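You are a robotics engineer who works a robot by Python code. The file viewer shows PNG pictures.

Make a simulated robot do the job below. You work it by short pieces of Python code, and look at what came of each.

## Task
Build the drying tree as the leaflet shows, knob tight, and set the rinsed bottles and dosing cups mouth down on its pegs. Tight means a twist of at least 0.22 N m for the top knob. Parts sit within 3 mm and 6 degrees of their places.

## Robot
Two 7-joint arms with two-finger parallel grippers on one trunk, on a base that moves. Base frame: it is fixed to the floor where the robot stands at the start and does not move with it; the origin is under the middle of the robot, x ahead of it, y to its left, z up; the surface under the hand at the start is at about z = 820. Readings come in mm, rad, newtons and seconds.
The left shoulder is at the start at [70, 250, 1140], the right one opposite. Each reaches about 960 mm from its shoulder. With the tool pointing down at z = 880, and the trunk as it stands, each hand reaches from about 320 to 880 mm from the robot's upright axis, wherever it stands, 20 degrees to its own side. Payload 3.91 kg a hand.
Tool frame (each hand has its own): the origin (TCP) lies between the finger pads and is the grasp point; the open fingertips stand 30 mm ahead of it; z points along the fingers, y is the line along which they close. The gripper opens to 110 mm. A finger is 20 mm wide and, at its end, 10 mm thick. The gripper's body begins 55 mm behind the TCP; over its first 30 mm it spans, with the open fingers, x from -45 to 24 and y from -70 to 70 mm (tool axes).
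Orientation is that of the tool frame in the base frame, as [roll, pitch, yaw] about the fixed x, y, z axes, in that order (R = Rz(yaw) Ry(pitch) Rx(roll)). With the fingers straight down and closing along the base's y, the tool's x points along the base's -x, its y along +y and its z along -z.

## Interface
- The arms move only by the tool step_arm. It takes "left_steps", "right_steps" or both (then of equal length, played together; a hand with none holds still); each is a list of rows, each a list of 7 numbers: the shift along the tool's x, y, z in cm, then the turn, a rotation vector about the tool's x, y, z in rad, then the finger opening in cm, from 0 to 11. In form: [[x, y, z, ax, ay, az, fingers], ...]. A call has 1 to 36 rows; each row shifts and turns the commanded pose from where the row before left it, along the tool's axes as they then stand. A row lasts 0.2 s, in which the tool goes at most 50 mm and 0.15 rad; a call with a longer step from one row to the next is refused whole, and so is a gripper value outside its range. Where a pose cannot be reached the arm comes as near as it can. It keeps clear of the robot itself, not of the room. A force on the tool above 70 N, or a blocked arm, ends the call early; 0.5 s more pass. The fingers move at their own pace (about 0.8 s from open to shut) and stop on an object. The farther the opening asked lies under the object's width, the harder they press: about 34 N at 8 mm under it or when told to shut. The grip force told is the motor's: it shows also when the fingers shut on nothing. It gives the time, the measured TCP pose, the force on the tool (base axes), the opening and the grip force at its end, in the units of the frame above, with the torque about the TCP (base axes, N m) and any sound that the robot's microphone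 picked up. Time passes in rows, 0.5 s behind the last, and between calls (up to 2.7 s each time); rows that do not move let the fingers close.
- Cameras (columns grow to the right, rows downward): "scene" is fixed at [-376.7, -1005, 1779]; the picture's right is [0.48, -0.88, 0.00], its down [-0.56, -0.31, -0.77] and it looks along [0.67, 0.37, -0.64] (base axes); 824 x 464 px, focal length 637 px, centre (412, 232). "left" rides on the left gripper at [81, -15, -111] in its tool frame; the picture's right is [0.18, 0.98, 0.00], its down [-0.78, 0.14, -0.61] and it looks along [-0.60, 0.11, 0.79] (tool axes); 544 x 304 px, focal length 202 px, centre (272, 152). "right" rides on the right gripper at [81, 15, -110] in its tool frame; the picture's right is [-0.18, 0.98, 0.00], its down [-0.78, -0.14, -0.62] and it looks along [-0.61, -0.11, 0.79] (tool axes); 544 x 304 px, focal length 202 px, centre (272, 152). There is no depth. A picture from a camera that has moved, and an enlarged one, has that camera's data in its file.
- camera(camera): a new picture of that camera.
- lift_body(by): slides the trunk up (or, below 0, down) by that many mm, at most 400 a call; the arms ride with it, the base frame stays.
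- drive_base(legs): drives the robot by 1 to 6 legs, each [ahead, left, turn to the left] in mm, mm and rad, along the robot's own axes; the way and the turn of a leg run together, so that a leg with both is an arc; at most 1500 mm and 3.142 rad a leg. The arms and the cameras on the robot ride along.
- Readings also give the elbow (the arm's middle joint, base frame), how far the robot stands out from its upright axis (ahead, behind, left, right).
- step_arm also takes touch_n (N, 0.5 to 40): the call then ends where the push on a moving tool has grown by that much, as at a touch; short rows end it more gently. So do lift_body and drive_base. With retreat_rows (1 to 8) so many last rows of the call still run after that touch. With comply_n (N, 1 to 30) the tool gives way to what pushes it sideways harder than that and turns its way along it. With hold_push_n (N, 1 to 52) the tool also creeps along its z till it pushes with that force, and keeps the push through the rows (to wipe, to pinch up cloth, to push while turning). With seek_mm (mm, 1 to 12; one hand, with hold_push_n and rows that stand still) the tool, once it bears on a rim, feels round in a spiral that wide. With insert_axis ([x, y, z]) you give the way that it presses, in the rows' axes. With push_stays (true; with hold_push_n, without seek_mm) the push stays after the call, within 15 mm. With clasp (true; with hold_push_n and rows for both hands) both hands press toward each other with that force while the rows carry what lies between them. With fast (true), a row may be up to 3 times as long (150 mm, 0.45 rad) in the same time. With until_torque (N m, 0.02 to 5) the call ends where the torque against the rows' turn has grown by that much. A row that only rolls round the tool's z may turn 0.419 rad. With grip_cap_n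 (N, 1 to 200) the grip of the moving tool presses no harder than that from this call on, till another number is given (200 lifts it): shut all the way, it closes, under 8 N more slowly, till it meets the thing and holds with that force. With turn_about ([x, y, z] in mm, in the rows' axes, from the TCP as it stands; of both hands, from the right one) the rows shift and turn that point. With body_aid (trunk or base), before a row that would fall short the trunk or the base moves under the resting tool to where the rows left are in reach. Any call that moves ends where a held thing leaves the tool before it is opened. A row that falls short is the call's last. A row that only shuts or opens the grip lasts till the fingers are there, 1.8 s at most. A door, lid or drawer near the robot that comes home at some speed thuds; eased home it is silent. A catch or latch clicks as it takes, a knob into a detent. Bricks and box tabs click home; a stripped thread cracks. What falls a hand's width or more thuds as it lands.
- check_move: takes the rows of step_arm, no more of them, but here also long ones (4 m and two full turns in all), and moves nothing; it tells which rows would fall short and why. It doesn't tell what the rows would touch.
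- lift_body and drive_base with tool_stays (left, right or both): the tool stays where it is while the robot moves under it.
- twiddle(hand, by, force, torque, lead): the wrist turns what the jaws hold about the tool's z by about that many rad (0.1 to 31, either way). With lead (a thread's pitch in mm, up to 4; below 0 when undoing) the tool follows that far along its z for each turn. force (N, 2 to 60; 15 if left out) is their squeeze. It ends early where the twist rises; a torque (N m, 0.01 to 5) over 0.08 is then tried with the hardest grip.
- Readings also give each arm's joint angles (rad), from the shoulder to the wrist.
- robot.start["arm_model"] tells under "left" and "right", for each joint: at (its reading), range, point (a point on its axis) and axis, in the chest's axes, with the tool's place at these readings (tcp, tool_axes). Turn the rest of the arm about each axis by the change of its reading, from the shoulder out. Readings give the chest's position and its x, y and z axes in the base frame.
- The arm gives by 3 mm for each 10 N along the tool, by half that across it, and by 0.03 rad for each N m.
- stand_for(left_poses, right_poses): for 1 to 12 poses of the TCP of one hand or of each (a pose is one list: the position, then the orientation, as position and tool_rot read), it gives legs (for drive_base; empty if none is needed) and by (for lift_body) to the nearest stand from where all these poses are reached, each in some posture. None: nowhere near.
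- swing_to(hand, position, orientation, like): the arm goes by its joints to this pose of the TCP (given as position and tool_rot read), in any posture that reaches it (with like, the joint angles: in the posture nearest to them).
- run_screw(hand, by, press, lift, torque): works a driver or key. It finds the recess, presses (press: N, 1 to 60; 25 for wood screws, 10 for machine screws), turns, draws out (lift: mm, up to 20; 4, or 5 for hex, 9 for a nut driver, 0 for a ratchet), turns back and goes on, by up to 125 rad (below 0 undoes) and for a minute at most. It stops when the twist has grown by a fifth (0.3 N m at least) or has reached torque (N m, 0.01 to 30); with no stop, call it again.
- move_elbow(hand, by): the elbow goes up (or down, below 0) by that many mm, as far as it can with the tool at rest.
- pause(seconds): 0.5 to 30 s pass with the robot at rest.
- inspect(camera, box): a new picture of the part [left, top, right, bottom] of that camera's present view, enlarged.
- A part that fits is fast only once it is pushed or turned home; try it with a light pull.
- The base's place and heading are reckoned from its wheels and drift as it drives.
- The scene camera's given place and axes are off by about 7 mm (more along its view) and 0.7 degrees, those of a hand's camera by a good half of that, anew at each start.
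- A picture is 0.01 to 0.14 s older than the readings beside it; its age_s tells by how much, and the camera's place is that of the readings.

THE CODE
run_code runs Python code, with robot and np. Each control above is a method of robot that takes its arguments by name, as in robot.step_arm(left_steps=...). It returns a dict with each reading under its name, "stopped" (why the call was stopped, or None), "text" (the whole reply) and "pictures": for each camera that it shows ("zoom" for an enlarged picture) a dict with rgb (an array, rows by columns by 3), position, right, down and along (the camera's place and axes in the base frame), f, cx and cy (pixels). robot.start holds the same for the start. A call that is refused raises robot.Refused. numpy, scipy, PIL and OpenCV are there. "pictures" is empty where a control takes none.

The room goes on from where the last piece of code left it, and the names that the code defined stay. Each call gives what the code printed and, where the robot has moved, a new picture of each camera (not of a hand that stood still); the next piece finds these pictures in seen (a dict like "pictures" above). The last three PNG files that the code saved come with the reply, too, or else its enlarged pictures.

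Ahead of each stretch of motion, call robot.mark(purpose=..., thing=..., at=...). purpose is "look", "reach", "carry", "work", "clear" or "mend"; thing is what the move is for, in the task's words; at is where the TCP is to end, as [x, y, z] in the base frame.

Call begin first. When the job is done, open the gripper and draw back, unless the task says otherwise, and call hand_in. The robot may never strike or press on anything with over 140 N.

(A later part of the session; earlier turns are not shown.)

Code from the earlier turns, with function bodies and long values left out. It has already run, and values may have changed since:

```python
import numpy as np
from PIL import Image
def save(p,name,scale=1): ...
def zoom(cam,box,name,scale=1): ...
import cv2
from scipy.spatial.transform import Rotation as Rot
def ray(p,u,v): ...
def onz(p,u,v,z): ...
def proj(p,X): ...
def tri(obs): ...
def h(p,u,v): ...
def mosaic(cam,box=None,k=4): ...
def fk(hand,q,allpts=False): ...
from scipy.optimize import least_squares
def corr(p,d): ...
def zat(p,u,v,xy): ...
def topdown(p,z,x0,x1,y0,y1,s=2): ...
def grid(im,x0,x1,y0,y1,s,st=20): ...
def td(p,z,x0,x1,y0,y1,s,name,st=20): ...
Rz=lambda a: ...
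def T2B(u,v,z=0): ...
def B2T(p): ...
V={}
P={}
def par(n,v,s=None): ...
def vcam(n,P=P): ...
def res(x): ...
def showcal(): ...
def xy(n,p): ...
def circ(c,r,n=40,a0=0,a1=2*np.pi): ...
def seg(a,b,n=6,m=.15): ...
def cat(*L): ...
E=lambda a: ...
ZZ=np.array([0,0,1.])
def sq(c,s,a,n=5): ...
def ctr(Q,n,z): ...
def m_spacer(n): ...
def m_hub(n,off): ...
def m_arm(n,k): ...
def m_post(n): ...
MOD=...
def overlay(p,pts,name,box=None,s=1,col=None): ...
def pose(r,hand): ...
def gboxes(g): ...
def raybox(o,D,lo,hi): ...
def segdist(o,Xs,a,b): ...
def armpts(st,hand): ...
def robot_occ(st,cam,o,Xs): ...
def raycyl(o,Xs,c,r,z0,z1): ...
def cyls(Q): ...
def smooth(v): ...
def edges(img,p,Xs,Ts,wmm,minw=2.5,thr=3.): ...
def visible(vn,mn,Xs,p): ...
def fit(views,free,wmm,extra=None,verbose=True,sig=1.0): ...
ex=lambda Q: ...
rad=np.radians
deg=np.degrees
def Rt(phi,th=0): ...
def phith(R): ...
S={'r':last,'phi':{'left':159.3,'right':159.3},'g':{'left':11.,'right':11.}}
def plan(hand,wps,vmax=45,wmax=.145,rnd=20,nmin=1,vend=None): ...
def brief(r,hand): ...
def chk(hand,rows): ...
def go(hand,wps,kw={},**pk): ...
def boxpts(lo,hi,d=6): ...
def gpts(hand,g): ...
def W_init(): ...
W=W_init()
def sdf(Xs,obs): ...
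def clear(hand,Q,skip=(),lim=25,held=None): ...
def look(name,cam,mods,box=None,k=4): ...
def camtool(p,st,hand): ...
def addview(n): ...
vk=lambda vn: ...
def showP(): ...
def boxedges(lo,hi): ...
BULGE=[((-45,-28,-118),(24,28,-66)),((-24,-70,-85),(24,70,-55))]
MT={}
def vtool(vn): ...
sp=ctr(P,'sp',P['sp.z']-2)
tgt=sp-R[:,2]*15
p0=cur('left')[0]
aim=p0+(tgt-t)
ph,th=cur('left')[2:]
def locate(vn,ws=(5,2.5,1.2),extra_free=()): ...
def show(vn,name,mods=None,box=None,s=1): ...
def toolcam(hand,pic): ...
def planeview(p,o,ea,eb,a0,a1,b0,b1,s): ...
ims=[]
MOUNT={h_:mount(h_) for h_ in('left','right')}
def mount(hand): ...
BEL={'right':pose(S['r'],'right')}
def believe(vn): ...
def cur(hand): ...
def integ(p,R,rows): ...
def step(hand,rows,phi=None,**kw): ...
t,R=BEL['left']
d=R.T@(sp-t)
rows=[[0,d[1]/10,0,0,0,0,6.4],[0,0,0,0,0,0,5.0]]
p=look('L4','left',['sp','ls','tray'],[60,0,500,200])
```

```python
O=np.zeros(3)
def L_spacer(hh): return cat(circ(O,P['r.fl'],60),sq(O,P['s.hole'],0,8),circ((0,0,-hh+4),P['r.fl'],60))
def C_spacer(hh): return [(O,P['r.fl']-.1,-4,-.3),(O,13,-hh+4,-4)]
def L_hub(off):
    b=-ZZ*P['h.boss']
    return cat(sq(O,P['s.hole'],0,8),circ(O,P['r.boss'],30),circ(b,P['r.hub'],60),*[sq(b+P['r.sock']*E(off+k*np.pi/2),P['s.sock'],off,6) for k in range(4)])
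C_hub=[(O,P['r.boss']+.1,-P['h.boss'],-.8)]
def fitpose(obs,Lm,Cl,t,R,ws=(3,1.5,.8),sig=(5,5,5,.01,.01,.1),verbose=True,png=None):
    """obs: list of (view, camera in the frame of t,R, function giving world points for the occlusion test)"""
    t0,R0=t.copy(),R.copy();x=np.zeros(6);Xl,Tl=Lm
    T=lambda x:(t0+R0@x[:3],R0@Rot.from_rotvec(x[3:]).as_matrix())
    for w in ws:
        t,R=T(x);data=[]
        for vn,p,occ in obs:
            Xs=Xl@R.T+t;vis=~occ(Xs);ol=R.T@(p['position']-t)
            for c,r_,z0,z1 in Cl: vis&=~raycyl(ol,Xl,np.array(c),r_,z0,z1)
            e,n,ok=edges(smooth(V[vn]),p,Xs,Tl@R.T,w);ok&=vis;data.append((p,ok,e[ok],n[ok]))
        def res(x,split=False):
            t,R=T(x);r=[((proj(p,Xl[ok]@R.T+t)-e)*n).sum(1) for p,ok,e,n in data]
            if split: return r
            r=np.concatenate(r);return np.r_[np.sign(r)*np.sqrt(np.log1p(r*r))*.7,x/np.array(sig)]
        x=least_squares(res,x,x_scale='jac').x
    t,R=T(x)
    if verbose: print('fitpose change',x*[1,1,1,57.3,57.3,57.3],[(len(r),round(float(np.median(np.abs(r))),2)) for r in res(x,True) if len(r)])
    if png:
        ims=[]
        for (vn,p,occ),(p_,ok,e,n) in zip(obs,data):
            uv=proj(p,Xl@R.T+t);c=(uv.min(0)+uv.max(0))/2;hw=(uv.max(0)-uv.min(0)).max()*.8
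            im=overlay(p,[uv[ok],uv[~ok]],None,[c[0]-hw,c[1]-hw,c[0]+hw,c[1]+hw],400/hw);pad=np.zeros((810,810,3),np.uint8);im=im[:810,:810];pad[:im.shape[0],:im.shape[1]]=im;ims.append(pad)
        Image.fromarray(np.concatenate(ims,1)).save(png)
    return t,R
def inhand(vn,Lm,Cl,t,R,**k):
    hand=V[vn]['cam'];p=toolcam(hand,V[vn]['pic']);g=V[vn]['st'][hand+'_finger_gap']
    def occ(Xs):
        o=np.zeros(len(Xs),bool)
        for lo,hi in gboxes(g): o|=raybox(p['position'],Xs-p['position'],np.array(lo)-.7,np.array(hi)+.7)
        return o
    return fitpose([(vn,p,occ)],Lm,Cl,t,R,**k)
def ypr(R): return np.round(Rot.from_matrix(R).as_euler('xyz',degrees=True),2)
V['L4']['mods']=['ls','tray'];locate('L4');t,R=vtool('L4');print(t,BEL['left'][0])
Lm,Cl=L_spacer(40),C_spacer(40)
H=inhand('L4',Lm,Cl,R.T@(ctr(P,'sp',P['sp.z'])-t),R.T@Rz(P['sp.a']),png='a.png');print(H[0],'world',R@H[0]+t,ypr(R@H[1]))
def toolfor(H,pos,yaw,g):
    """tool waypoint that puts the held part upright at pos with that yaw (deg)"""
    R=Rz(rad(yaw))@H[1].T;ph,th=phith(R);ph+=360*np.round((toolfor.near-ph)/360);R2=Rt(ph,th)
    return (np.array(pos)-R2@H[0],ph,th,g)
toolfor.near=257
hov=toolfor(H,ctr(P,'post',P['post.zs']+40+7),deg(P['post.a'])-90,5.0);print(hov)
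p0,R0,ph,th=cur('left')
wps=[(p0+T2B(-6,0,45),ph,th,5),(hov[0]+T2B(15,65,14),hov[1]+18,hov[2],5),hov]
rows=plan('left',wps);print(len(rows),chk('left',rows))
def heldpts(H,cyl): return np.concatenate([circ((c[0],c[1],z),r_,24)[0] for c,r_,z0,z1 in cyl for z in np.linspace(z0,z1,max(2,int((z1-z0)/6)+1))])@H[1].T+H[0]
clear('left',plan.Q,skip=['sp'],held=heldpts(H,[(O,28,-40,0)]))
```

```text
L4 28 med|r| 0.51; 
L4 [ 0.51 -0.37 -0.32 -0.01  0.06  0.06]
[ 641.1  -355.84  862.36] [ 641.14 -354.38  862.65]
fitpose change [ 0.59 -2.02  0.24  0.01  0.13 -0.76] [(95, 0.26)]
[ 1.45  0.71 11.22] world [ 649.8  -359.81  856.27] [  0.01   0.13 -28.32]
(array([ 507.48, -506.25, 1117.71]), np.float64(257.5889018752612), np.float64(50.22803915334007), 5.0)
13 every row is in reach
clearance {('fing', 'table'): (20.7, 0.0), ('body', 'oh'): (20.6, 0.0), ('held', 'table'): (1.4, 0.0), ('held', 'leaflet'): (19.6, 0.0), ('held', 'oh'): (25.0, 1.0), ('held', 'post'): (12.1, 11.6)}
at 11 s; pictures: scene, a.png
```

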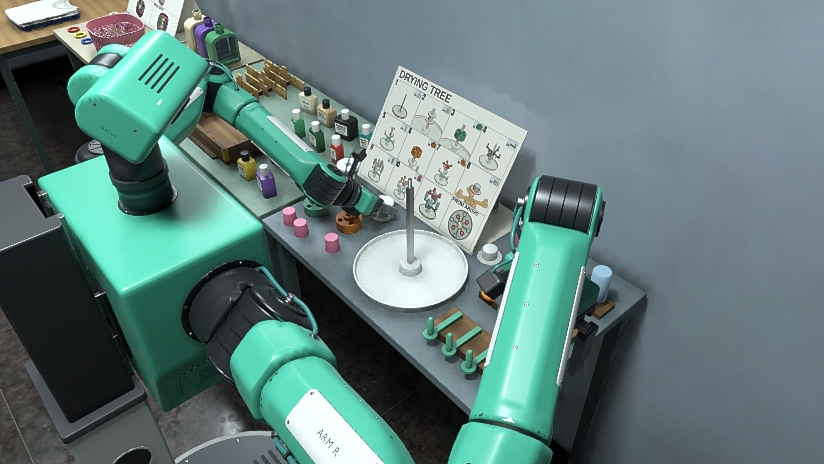

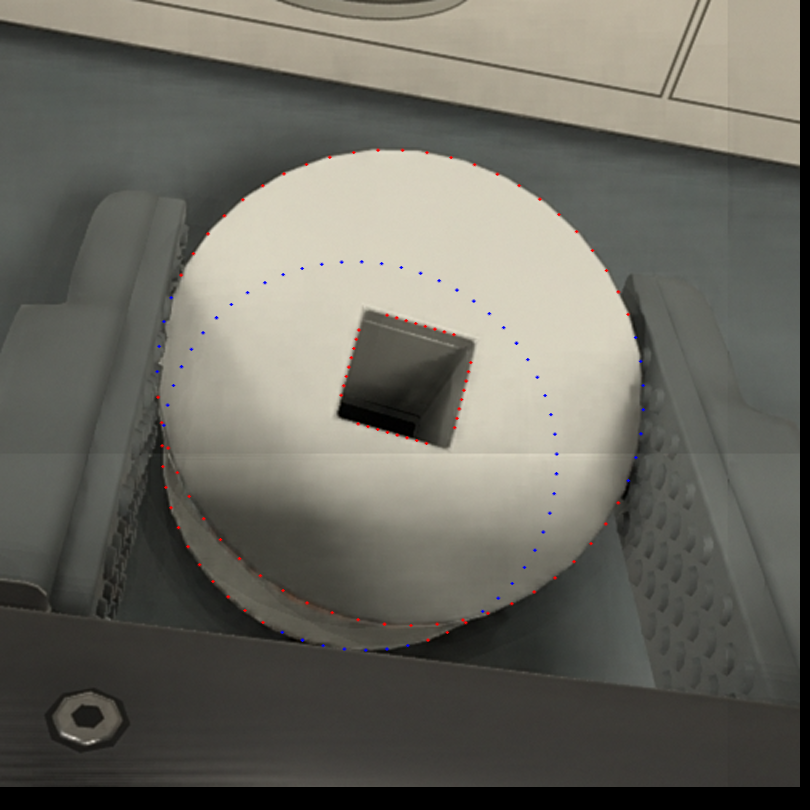

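```python
robot.mark(purpose='carry',thing='short spacer',at=list(hov[0]-[0,0,225]))
r=go('left',wps);print(r['left_joint angles'],r['left_elbow'])
W.pop('sp')
STAT=['tray','knob','cupD','g1','g2','g3','g4','o1','o2','o3','o4','b1','b2','b3','b4']
p=look('L5','left',STAT,[60,0,500,200]);locate('L5');believe('L5');show('L5','a.png')
H=inhand('L5',Lm,Cl,*H);t,R=BEL['left'];print(H[0],'world',R@H[0]+t,ypr(R@H[1]),'post',ctr(P,'post',P['post.zs']),deg(P['post.a']))
p=look('S5','scene',['post'],[350,120,470,290],6)
def outside(vn,Lm,Cl,t,R,**k):
    p=vcam(vn);return fitpose([(vn,p,lambda Xs:robot_occ(V[vn]['st'],V[vn]['cam'],p['position'],Xs))],Lm,Cl,t,R,**k)
p=vcam('S5');overlay(p,[proj(p,Lm[0]@(R@H[1]).T+R@H[0]+t),proj(p,MOD['post'](P)[0])],'b.png',box=[100,0,620,520],s=2);
```

```text
left t 14.4 pos [ 505.5 -509.6 1116.2] phi/th -102.8 50.7 F [0.1, 0.3, -1.0] T [-0.01, -0.02, 0.03] gap 54.6 17.1 stopped: None
    left joints allow a turn about the tool's z of: [2.793, -4.712]
    believed [ 507.48 -506.25 1117.71] minus reading [1.98 3.35 1.51]
[1.881, 0.654, -1.667, 1.977, -1.162, 0.686, -0.192] [553.1, 8.0, 1234.8]
L5 588 med|r| 0.17; 
L5 [-0.58  1.   -2.12  0.02 -0.04 -0.05]
tool seen at [ 507.65 -508.17 1116.89] [-102.68   50.6 ] minus reading [2.15 1.43 0.69]
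fitpose change [ 0.13 -0.15 -0.56  0.13  0.06 -0.26] [(96, 0.31)]
[ 1.09  0.88 11.66] world [ 504.67 -517.45 1110.32] [   0.09   -0.31 -110.89] post [ 504.74 -515.43 1064.65] -20.358295244715777
at 14 s; pictures: scene, left, a.png, b.png
```

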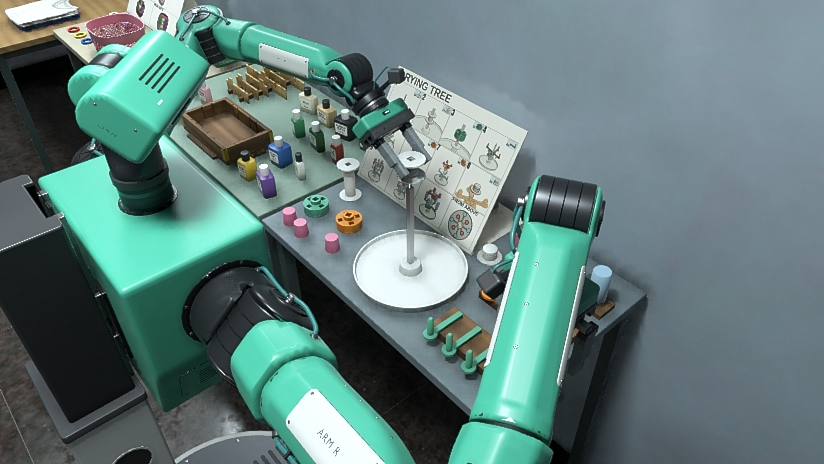

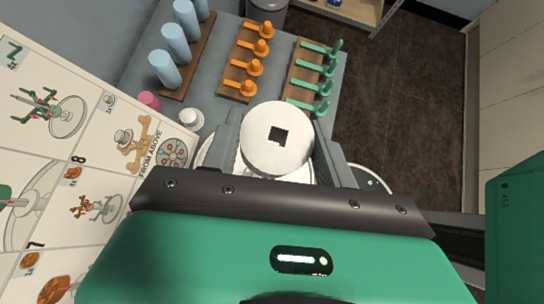

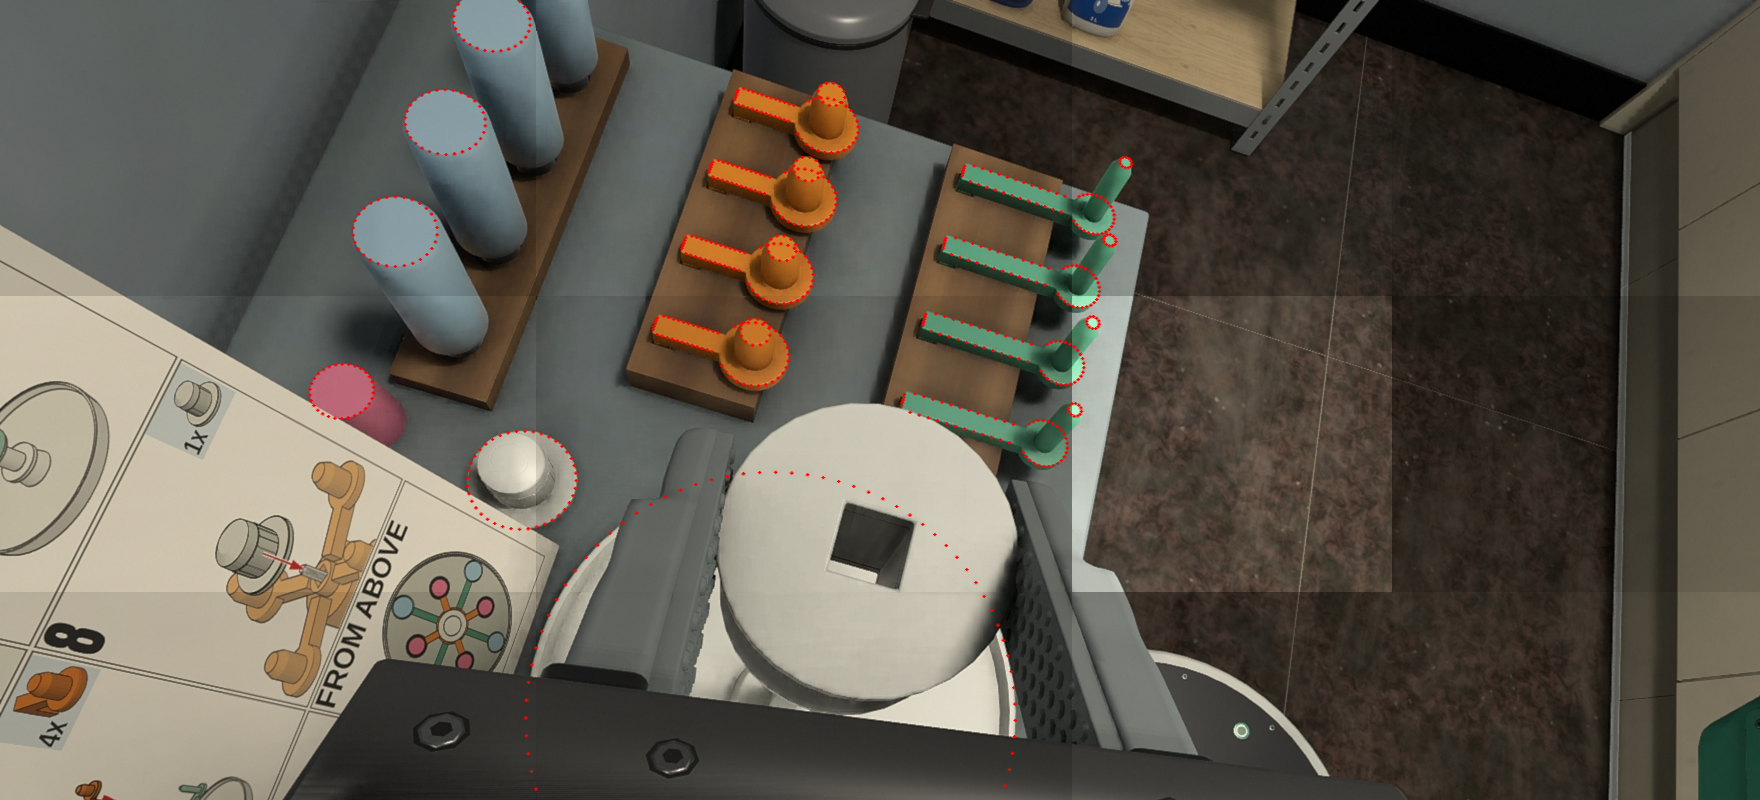

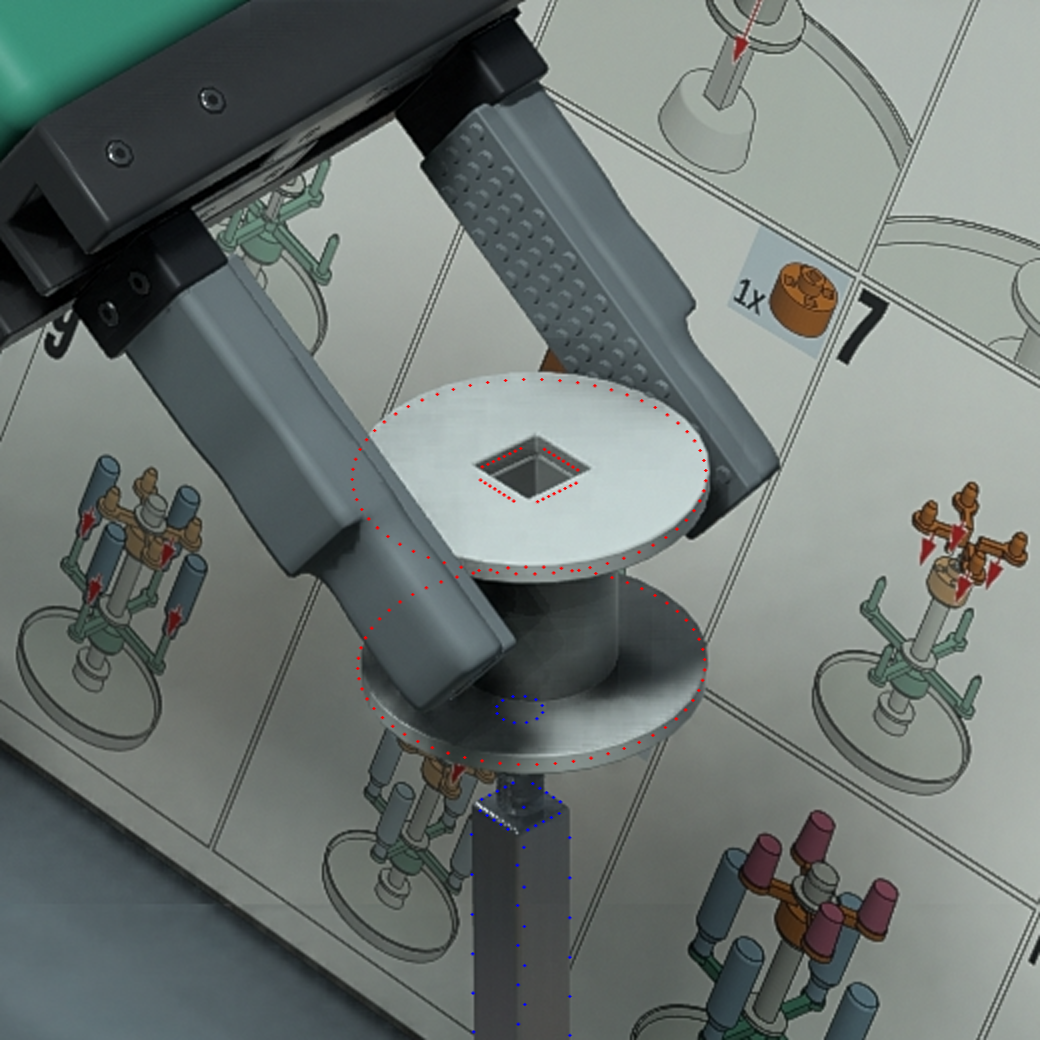

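```python
VW=['scene0','scene1','left0','left1','right0','right1','L2','L5']
free=[k for k in P if not (k[-1].isdigit() and k.split('.')[0] in V and k.split('.')[0] not in VW)]
Pl={k:P[k] for k in P if k.startswith('left.')}
fit(VW,free,1.0,ex);showcal();showP()
for vn in VW[2:]:print(vn,np.array([P[k] for k in vk(vn)])*[1,1,1,57.3,57.3,57.3])
believe('L5');t,R=BEL['left']
def joint(vns,Lm,Cl,t,R,**k):
    obs=[]
    for vn in vns:
        p=vcam(vn)
        def occ(Xs,vn=vn,p=p):
            o=np.zeros(len(Xs),bool)
            for hand in BEL:
                tt,RR=BEL[hand]
                for lo,hi in gboxes(V[vn]['st'][hand+'_finger_gap'])+BULGE[:1]: o|=raybox(RR.T@(p['position']-tt),(Xs-p['position'])@RR,np.array(lo)-1,np.array(hi)+1)
            for nm in('post',): o|=raycyl(p['position'],Xs,ctr(P,'post',0),8.6,840,P['post.z'])|raycyl(p['position'],Xs,ctr(P,'post',0),4.3,840,P['post.zs'])
            return o
        obs.append((vn,p,occ))
    return fitpose(obs,Lm,Cl,t,R,**k)
for vns in(['L5'],['S5'],['L5','S5']):
    a,b=joint(vns,Lm,Cl,R@H[0]+t,R@H[1],png='a.png');print(vns,a,ypr(b),'off post',a[:2]-ctr(P,'post',0)[:2])
```

```text
scene0 841 med|r| 0.11; scene1 748 med|r| 0.10; left0 483 med|r| 0.12; left1 1023 med|r| 0.12; right0 690 med|r| 0.10; right1 407 med|r| 0.10; L2 162 med|r| 0.23; L5 587 med|r| 0.13; 
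scene [-7.67  6.1  -3.21 -0.12  0.27  0.53]
left [-5.66  0.22 -2.12 -0.02  0.33  0.14]
right [ 2.34 -0.74  2.79  0.25  0.07 -0.37]
odo 1.8619729671845926 0.5540536505562887 -0.0054404713501545075
{'sp.x': 649.66, 'sp.y': -357.84, 'ls.x': 681.59, 'ls.y': -247.68, 'gh.x': 591.49, 'gh.y': -206.83, 'oh.x': 577.57, 'oh.y': -310.73, 'cupA.x': 490.19, 'cupA.y': -321.07, 'cupB.x': 500.63, 'cupB.y': -227.11, 'cupC.x': 523.53, 'cupC.y': -178.14, 'cupD.x': 705.86, 'cupD.y': -687.23, 'knob.x': 629.53, 'knob.y': -648.58, 'g1.x': 345.22, 'g1.y': -644.18, 'g2.x': 326.71, 'g2.y': -692.74, 'g3.x': 308.27, 'g3.y': -741.31, 'g4.x': 289.83, 'g4.y': -789.89, 'o1.x': 501.81, 'o1.y': -703.66, 'o2.x': 483.4, 'o2.y': -752.25, 'o3.x': 464.96, 'o3.y': -800.8, 'o4.x': 446.54, 'o4.y': -849.35, 'b1.x': 657.68, 'b1.y': -728.69, 'b4.x': 593.95, 'b4.y': -896.83, 'b2.x': 636.47, 'b2.y': -784.73, 'b3.x': 615.23, 'b3.y': -840.82, 'tray.x': 504.08, 'tray.y': -515.39, 'post.x': 504.18, 'post.y': -515.62, 'sp.a': -27.59, 'ls.a': -26.9, 'gh.a': -15.6, 'oh.a': 3.14, 'post.a': -20.32, 'g1.a': -20.76, 'g2.a': -20.77, 'g3.a': -20.77, 'g4.a': -20.76, 'o1.a': -20.74, 'o2.a': -20.75, 'o3.a': -20.73, 'o4.a': -20.76, 'sp.z': 856.49, 'ls.z': 911.3, 'gh.z': 850.88, 'oh.z': 850.9, 'cup.z': 851.14, 'knob.z': 844.3, 'knob.zf': 820.32, 'g.z': 846.25, 'o.z': 846.21, 'b.z': 914.55, 'tray.z': 835.85, 'post.z': 1045.82, 'post.zs': 1065.07, 'post.zb': 846.75, 'r.fl': 27.87, 'r.hub': 30.89, 'r.boss': 12.3, 'h.boss': 10.15, 's.hole': 13.32, 's.sock': 12.44, 'r.sock': 19.92, 'r.cup': 14.52, 'r.knob': 15.0, 'r.gd': 13.72, 'r.od': 18.79, 'w.bar': 11.63, 'l.g': 82.6, 'l.o': 54.76, 'h.gp': 42.13, 'h.op': 22.18, 'r.gt': 3.46, 'r.ot': 7.61, 'r.bt': 17.14, 'r.tray': 124.2, 's.post': 11.38, 'r.stud': 3.79}
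left0 [-0.24 -0.24  0.14  0.04 -0.02  0.04]
left1 [ 0.04 -0.42  0.37 -0.02  0.06  0.05]
right0 [ 0.26 -0.08  0.14  0.06  0.03 -0.03]
right1 [-0.08  0.02  0.08  0.   -0.01 -0.06]
L2 [-0.03  0.21  0.49 -0.04  0.05 -0.03]
L5 [-0.23  0.47 -1.17  0.01 -0.01 -0.03]
tool seen at [ 507.38 -508.3  1117.11] [-102.71   50.62] minus reading [1.88 1.3  0.91]
fitpose change [-0.01  0.    0.04  0.01  0.04  0.01] [(92, 0.31)]
['L5'] [ 504.39 -517.56 1110.58] [   0.05   -0.3  -110.91] off post [ 0.21 -1.95]
fitpose change [-1.89  2.31 -0.47 -0.25 -0.05  0.18] [(106, 0.19)]
['S5'] [ 507.22 -516.63 1110.07] [  -0.2    -0.4  -110.74] off post [ 3.04 -1.01]
fitpose change [-0.26  0.15  0.99  0.24 -0.18 -0.54] [(91, 0.74), (110, 0.47)]
['L5', 'S5'] [ 504.63 -517.38 1111.54] [   0.28   -0.53 -111.46] off post [ 0.45 -1.76]
at 14 s; pictures: a.png
```

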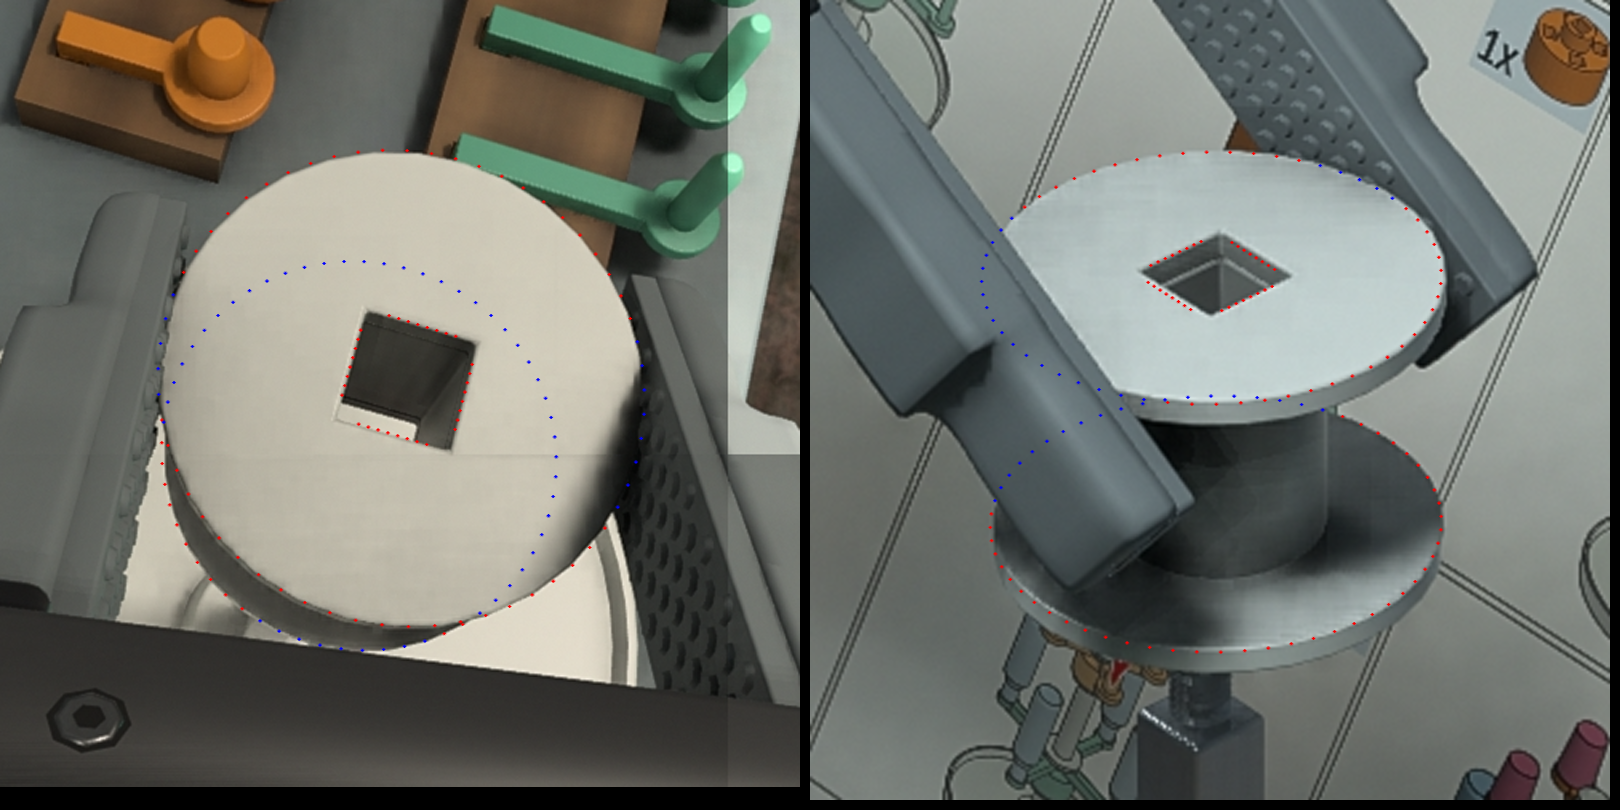

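```python
def rel(hand,d,dyaw=0,about=None,n=None,g=None,**pk):
    """rows for a straight world shift d (mm) and a turn about the vertical through 'about'"""
    p,R,ph,th=cur(hand);about=p if about is None else np.asarray(about,float)
    n=n or max(1,int(np.ceil(np.linalg.norm(d)/30)));g=S['g'][hand] if g is None else g
    ps=[about+Rz(rad(dyaw)*k/n)@(p-about)+np.asarray(d,float)*k/n for k in range(n+1)];Rs=[Rz(rad(dyaw)*k/n)@R for k in range(n+1)]
    return [[float(x) for x in(*(Rs[k].T@(ps[k+1]-ps[k])/10),*Rot.from_matrix(Rs[k].T@Rs[k+1]).as_rotvec(),g)] for k in range(n)]
def down(hand,steps,g=None):
    R=BEL[hand][1];g=S['g'][hand] if g is None else g
    return [[float(x) for x in(*(R.T@np.array([0,0,-s])/10),0,0,0,g)] for s in steps]
rows=rel('left',[-.4,2.1,-2],.5,about=a,n=1)+down('left',[3,5,5,5,2.5])
r=step('left',rows,touch_n=3)
look('L6','left',STAT,[60,0,500,200]);locate('L6');believe('L6');t,R=BEL['left']
look('S6','scene',['post'],[350,120,470,290],6)
for vns in(['L6'],['S6'],['L6','S6']):
    a,b=joint(vns,Lm,Cl,R@H[0]+t,R@H[1],png='a.png');print(vns,a,ypr(b),'off post',a[:2]-ctr(P,'post',0)[:2])
look('L6z','left',[],[235,110,325,160],6);P.update({f'L6z.{i}':P[f'L6.{i}'] for i in range(6)})
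p=vcam('L6z');overlay(p,[proj(p,circ(ctr(P,'post',P['post.zs']),3.8,30)[0])],'b.png',s=3);
```

```text
left t 16.2 pos [ 506.6 -508.2 1094.5] phi/th -102.1 50.4 F [1.1, -0.6, -0.5] T [0.04, -0.03, 0.01] gap 54.6 17.2 stopped: None
    left joints allow a turn about the tool's z of: [2.793, -4.712]
    believed [ 506.9  -506.17 1094.61] minus reading [0.3  2.03 0.11]
L6 577 med|r| 0.13; 
L6 [-0.26  0.31 -0.19 -0.08  0.02  0.02]
tool seen at [ 507.9  -505.63 1093.81] [-102.13   50.43] minus reading [ 1.3   2.57 -0.69]
fitpose change [-0.01 -0.   -0.02 -0.   -0.09  0.23] [(92, 0.3)]
['L6'] [ 504.99 -514.89 1087.2 ] [  -0.14   -0.26 -110.11] off post [0.82 0.72]
fitpose change [-0.78  1.42  0.19 -0.23 -0.08 -0.09] [(108, 0.17)]
['S6'] [ 506.6  -514.67 1087.4 ] [  -0.36   -0.26 -110.43] off post [2.42 0.95]
fitpose change [-0.22  0.15  0.79  0.26 -0.22  0.14] [(91, 0.71), (109, 0.54)]
['L6', 'S6'] [ 505.21 -514.75 1088.  ] [   0.12   -0.4  -110.2 ] off post [1.03 0.87]
at 16 s; pictures: scene, left, a.png, b.png
```

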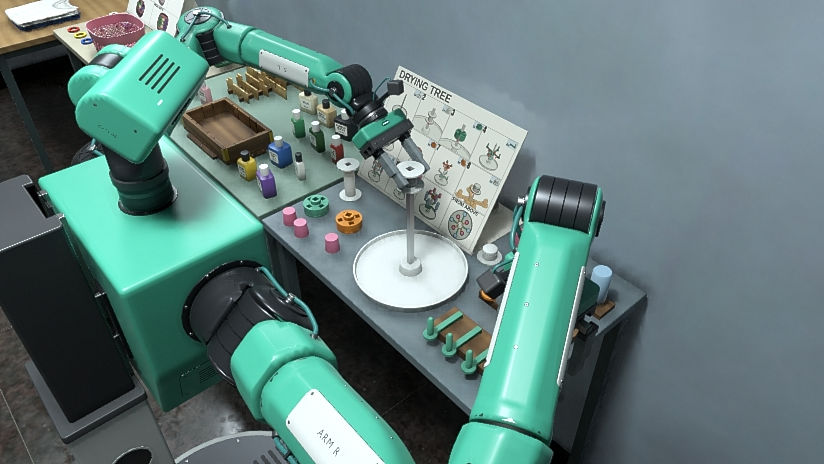

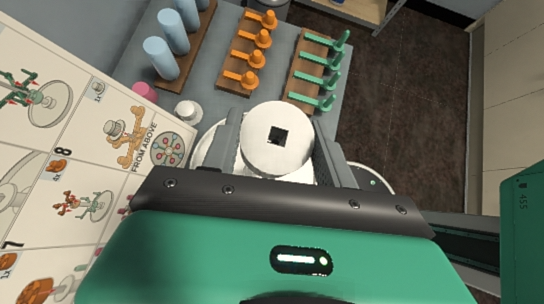

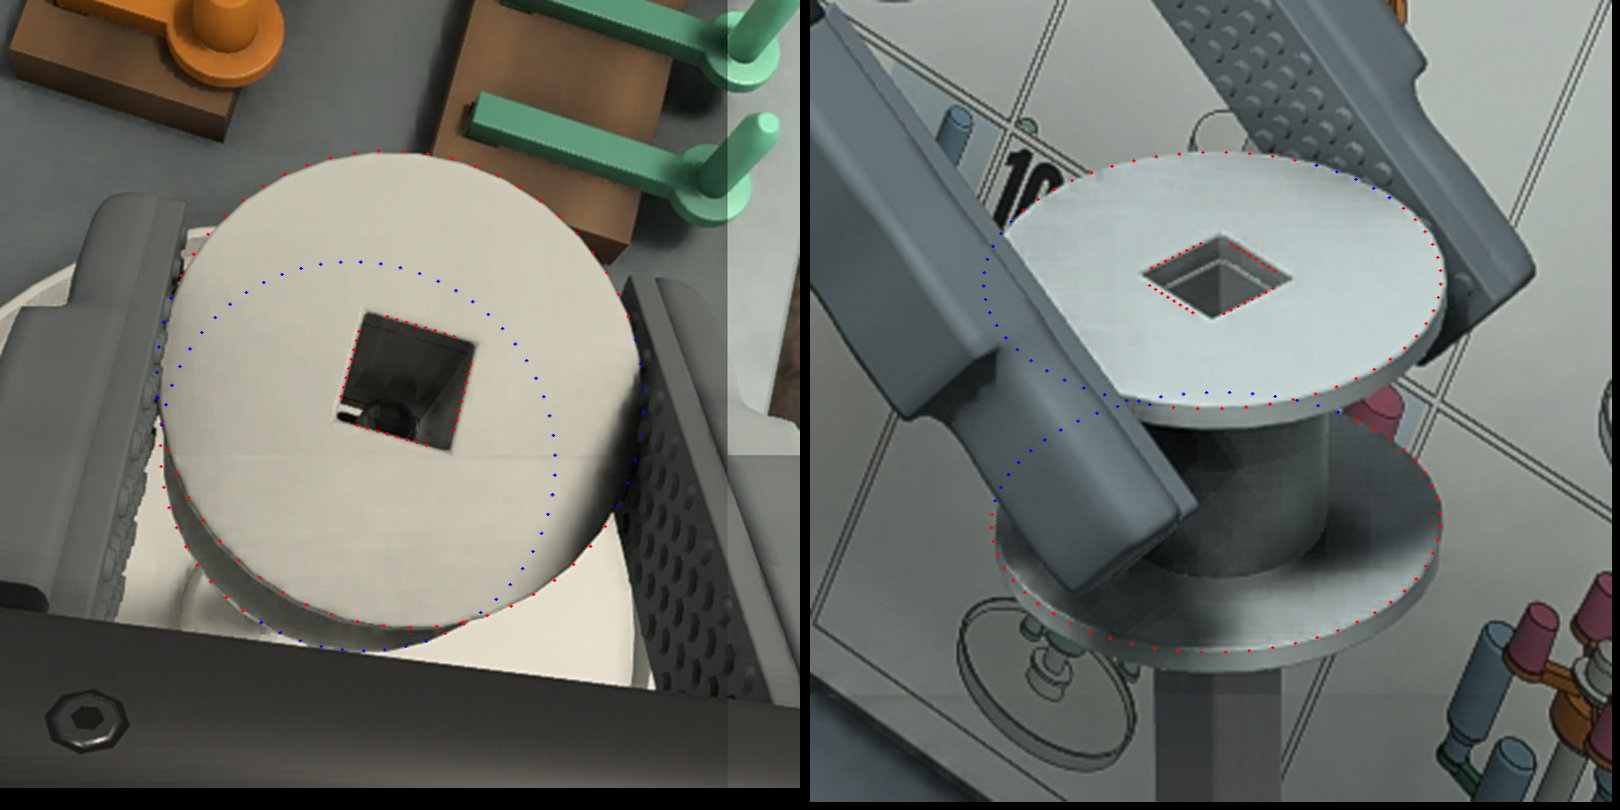

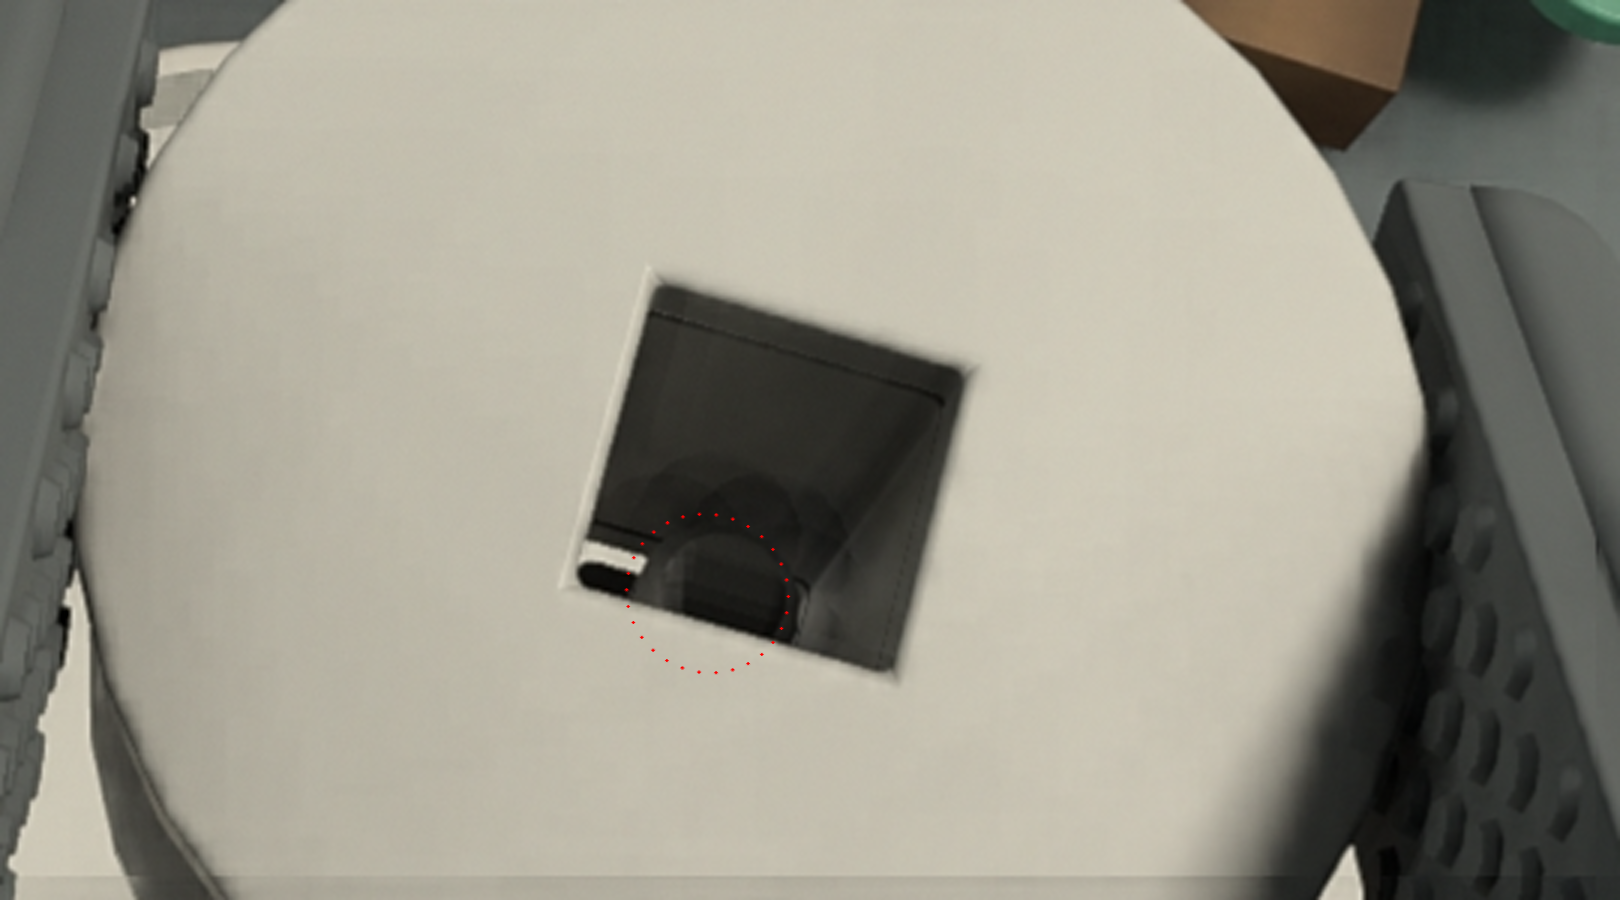

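```python
rows=rel('left',[-1.6,-.5,0],0,n=1)+down('left',[.5,1,1,1,1,1.5,2,3])
r=step('left',rows,touch_n=3)
look('S7','scene',['post'],[350,120,470,290],6)
look('L7z','left',[],[235,110,325,160],6);save(V['L7z']['pic'],'b.png',2)
t,R=BEL['left'];a,b=joint(['S7'],Lm,Cl,R@H[0]+t,R@H[1],png='a.png',sig=(5,5,.3,.01,.01,.1));print(a,ypr(b),'off post',a[:2]-ctr(P,'post',0)[:2])
```

```text
left t 18.5 pos [ 503.8 -506.4 1089. ] phi/th -102.0 50.4 F [1.2, 0.0, 1.1] T [-0.05, -0.06, 0.01] gap 54.6 16.8 stopped: stopped in row 9 (left hand): the force on the tool changed by as much as was asked; the commanded pose now lies on the row's line, as far along as the tool got
    left joints allow a turn about the tool's z of: [2.793, -4.712]
    stopped in row 9 (left hand): the force on the tool changed by as much as was asked; the commanded pose now lies on the row's line, as far along as the tool got
    believed [ 505.1  -503.83 1088.31] minus reading [ 1.3   2.57 -0.69]
fitpose change [-0.71  3.59  0.01 -0.26 -0.13  0.04] [(103, 0.16)]
[ 505.84 -513.68 1081.71] [  -0.25   -0.22 -110.22] off post [1.66 1.93]
at 18 s; pictures: scene, left, b.png, a.png
```

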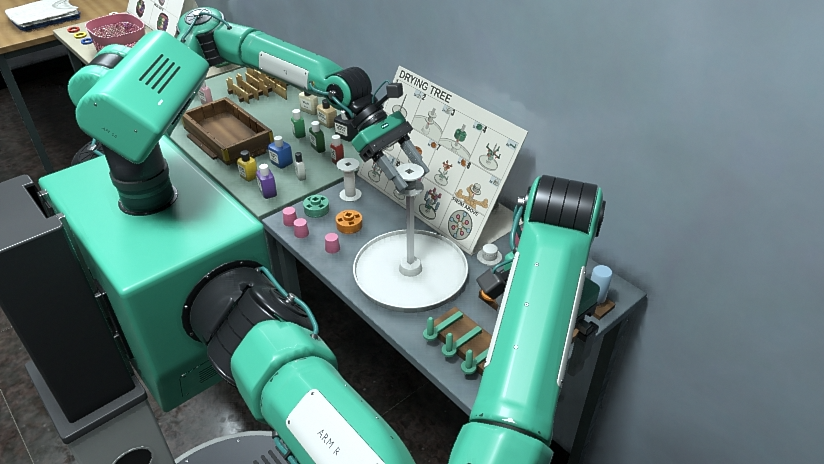

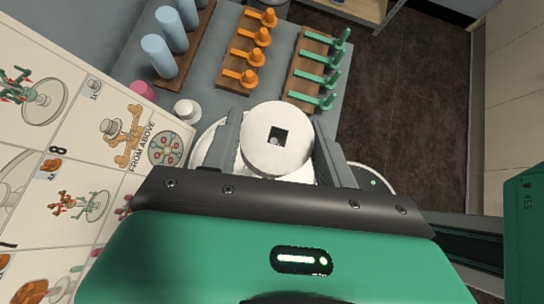

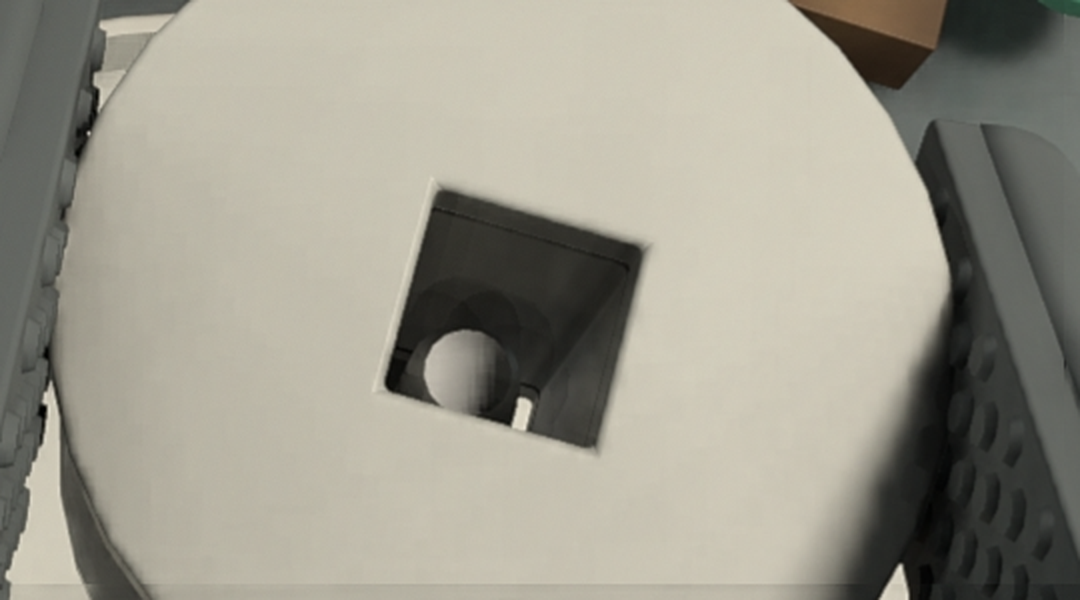

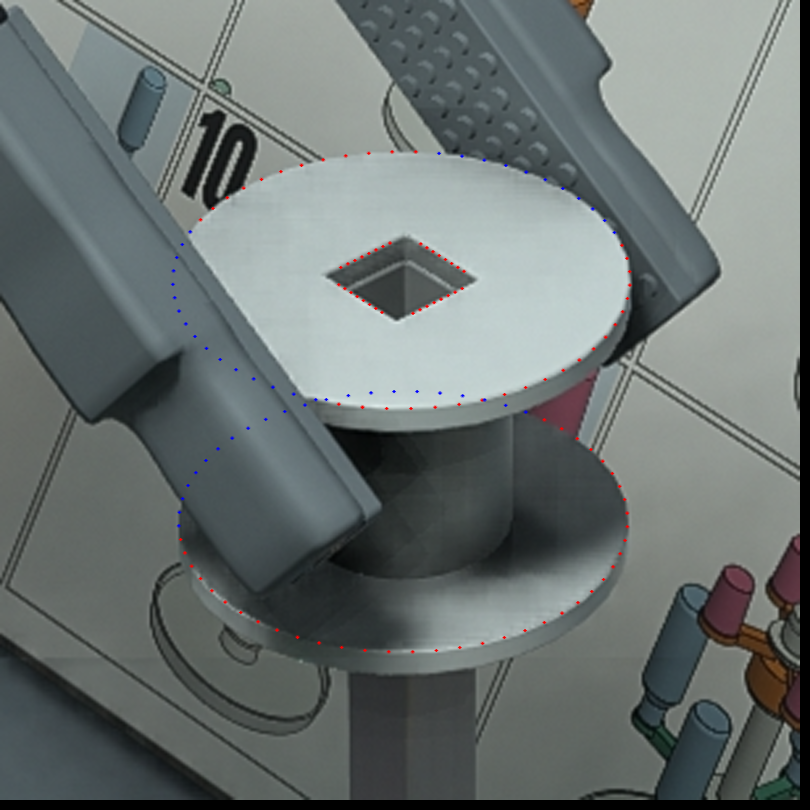

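```python
def addview(n):
    if V[n]['cam']!='scene':
        for i in range(6): par(f'{n}.{i}',0,(3,.005)[i//3])
look('L7','left',STAT,[60,0,500,200]);locate('L7');believe('L7');t,R=BEL['left']
H=inhand('L7',Lm,Cl,*H);print(H[0],'world',R@H[0]+t,ypr(R@H[1]))
P.update({f'L7z.{i}':P[f'L7.{i}'] for i in range(6)})
print('stud by left cam',onz(vcam('L7z'),467/2,372/2,P['post.zs']),'model',ctr(P,'post',0))
for zz_ in(1082,1083,1084,1085):
    a,b=joint(['S7'],Lm,Cl,np.array([504.8,-514.5,zz_]),R@H[1],sig=(5,5,.01,.01,.01,.1),verbose=False);print(a,'off post',a[:2]-ctr(P,'post',0)[:2])
sv={k:P[k] for k in('post.x','post.y','tray.x','tray.y')};V['S7']['mods']=['post']
fit(['S7'],['post.x','post.y','tray.x','tray.y'],1.5,lambda Q:[(Q['post.x']-sv['post.x'])/.5,(Q['tray.x']-sv['tray.x'])/.5]);print({k:P[k]-sv[k] for k in sv});P.update(sv)
```

```text
L7 585 med|r| 0.13; 
L7 [-2.06  0.66  0.28 -0.05  0.02 -0.03]
tool seen at [ 506.62 -505.3  1088.83] [-102.16   50.44] minus reading [ 2.82  1.1  -0.17]
fitpose change [-0.01  0.   -0.03  0.01 -0.1   0.48] [(96, 0.33)]
[ 1.06  0.88 11.67] world [ 503.71 -514.57 1082.21] [  -0.07   -0.28 -109.89]
stud by left cam [ 503.98 -515.73 1065.07] model [ 504.18 -515.62    0.  ]
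[ 505.48 -513.88 1082.  ] off post [1.3  1.74]
[ 504.19 -514.56 1083.  ] off post [0.02 1.06]
[ 502.87 -515.25 1084.01] off post [-1.31  0.37]
[ 501.59 -515.92 1085.02] off post [-2.59 -0.3 ]
S7 81 med|r| 0.31; 
{'post.x': np.float64(0.09884200106802155), 'post.y': np.float64(0.20076166979492882), 'tray.x': np.float64(0.11472715435434111), 'tray.y': np.float64(-0.09153222805150563)}
at 18 s; pictures: 231_zoom.png, 232_zoom.png, 233_zoom.png
```

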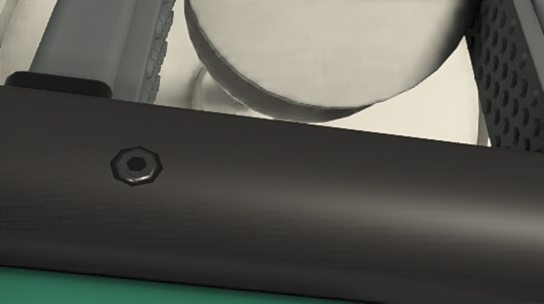

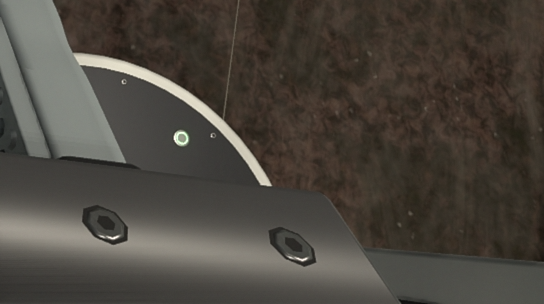

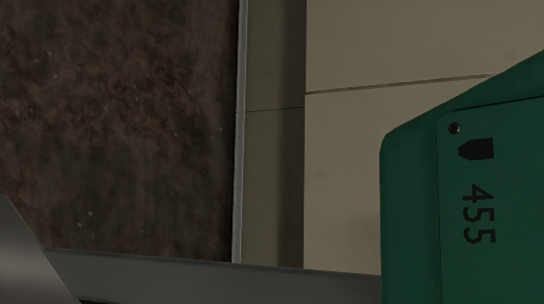

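```python
r=step('left',rel('left',[.2,-1.0,0],0,n=1)+down('left',[1,2,3,4,5,5,5,5,5,5]),touch_n=5)
look('L8','left',STAT,[60,0,500,200]);locate('L8');believe('L8');t,R=BEL['left']
H=inhand('L8',Lm,Cl,*H);print(H[0],'world',R@H[0]+t,ypr(R@H[1]))
look('S8','scene',['post','tray'],[345,120,475,320],6)
show('L8','a.png',['post'],[600,200,1200,750],2);show('S8','b.png');
```

```text
left t 21.7 pos [ 504.5 -506.9 1050.1] phi/th -102.1 50.4 F [1.0, -1.0, -0.6] T [-0.02, -0.06, 0.0] gap 54.6 17.1 stopped: None
    left joints allow a turn about the tool's z of: [2.793, -4.887]
    believed [ 506.82 -506.3  1048.83] minus reading [ 2.32  0.6  -1.27]
L8 519 med|r| 0.14; 
L8 [-1.92  2.8   1.22 -0.04  0.11  0.08]
tool seen at [ 506.7  -506.33 1049.4 ] [-102.2   50.4] minus reading [ 2.2   0.57 -0.7 ]
fitpose change [-0.04 -0.07 -0.05  0.12  0.   -0.76] [(92, 0.43)]
[ 0.99  0.94 11.66] world [ 503.73 -515.52 1042.73] [  -0.03   -0.25 -110.69]
at 22 s; pictures: scene, left, a.png, b.png
```

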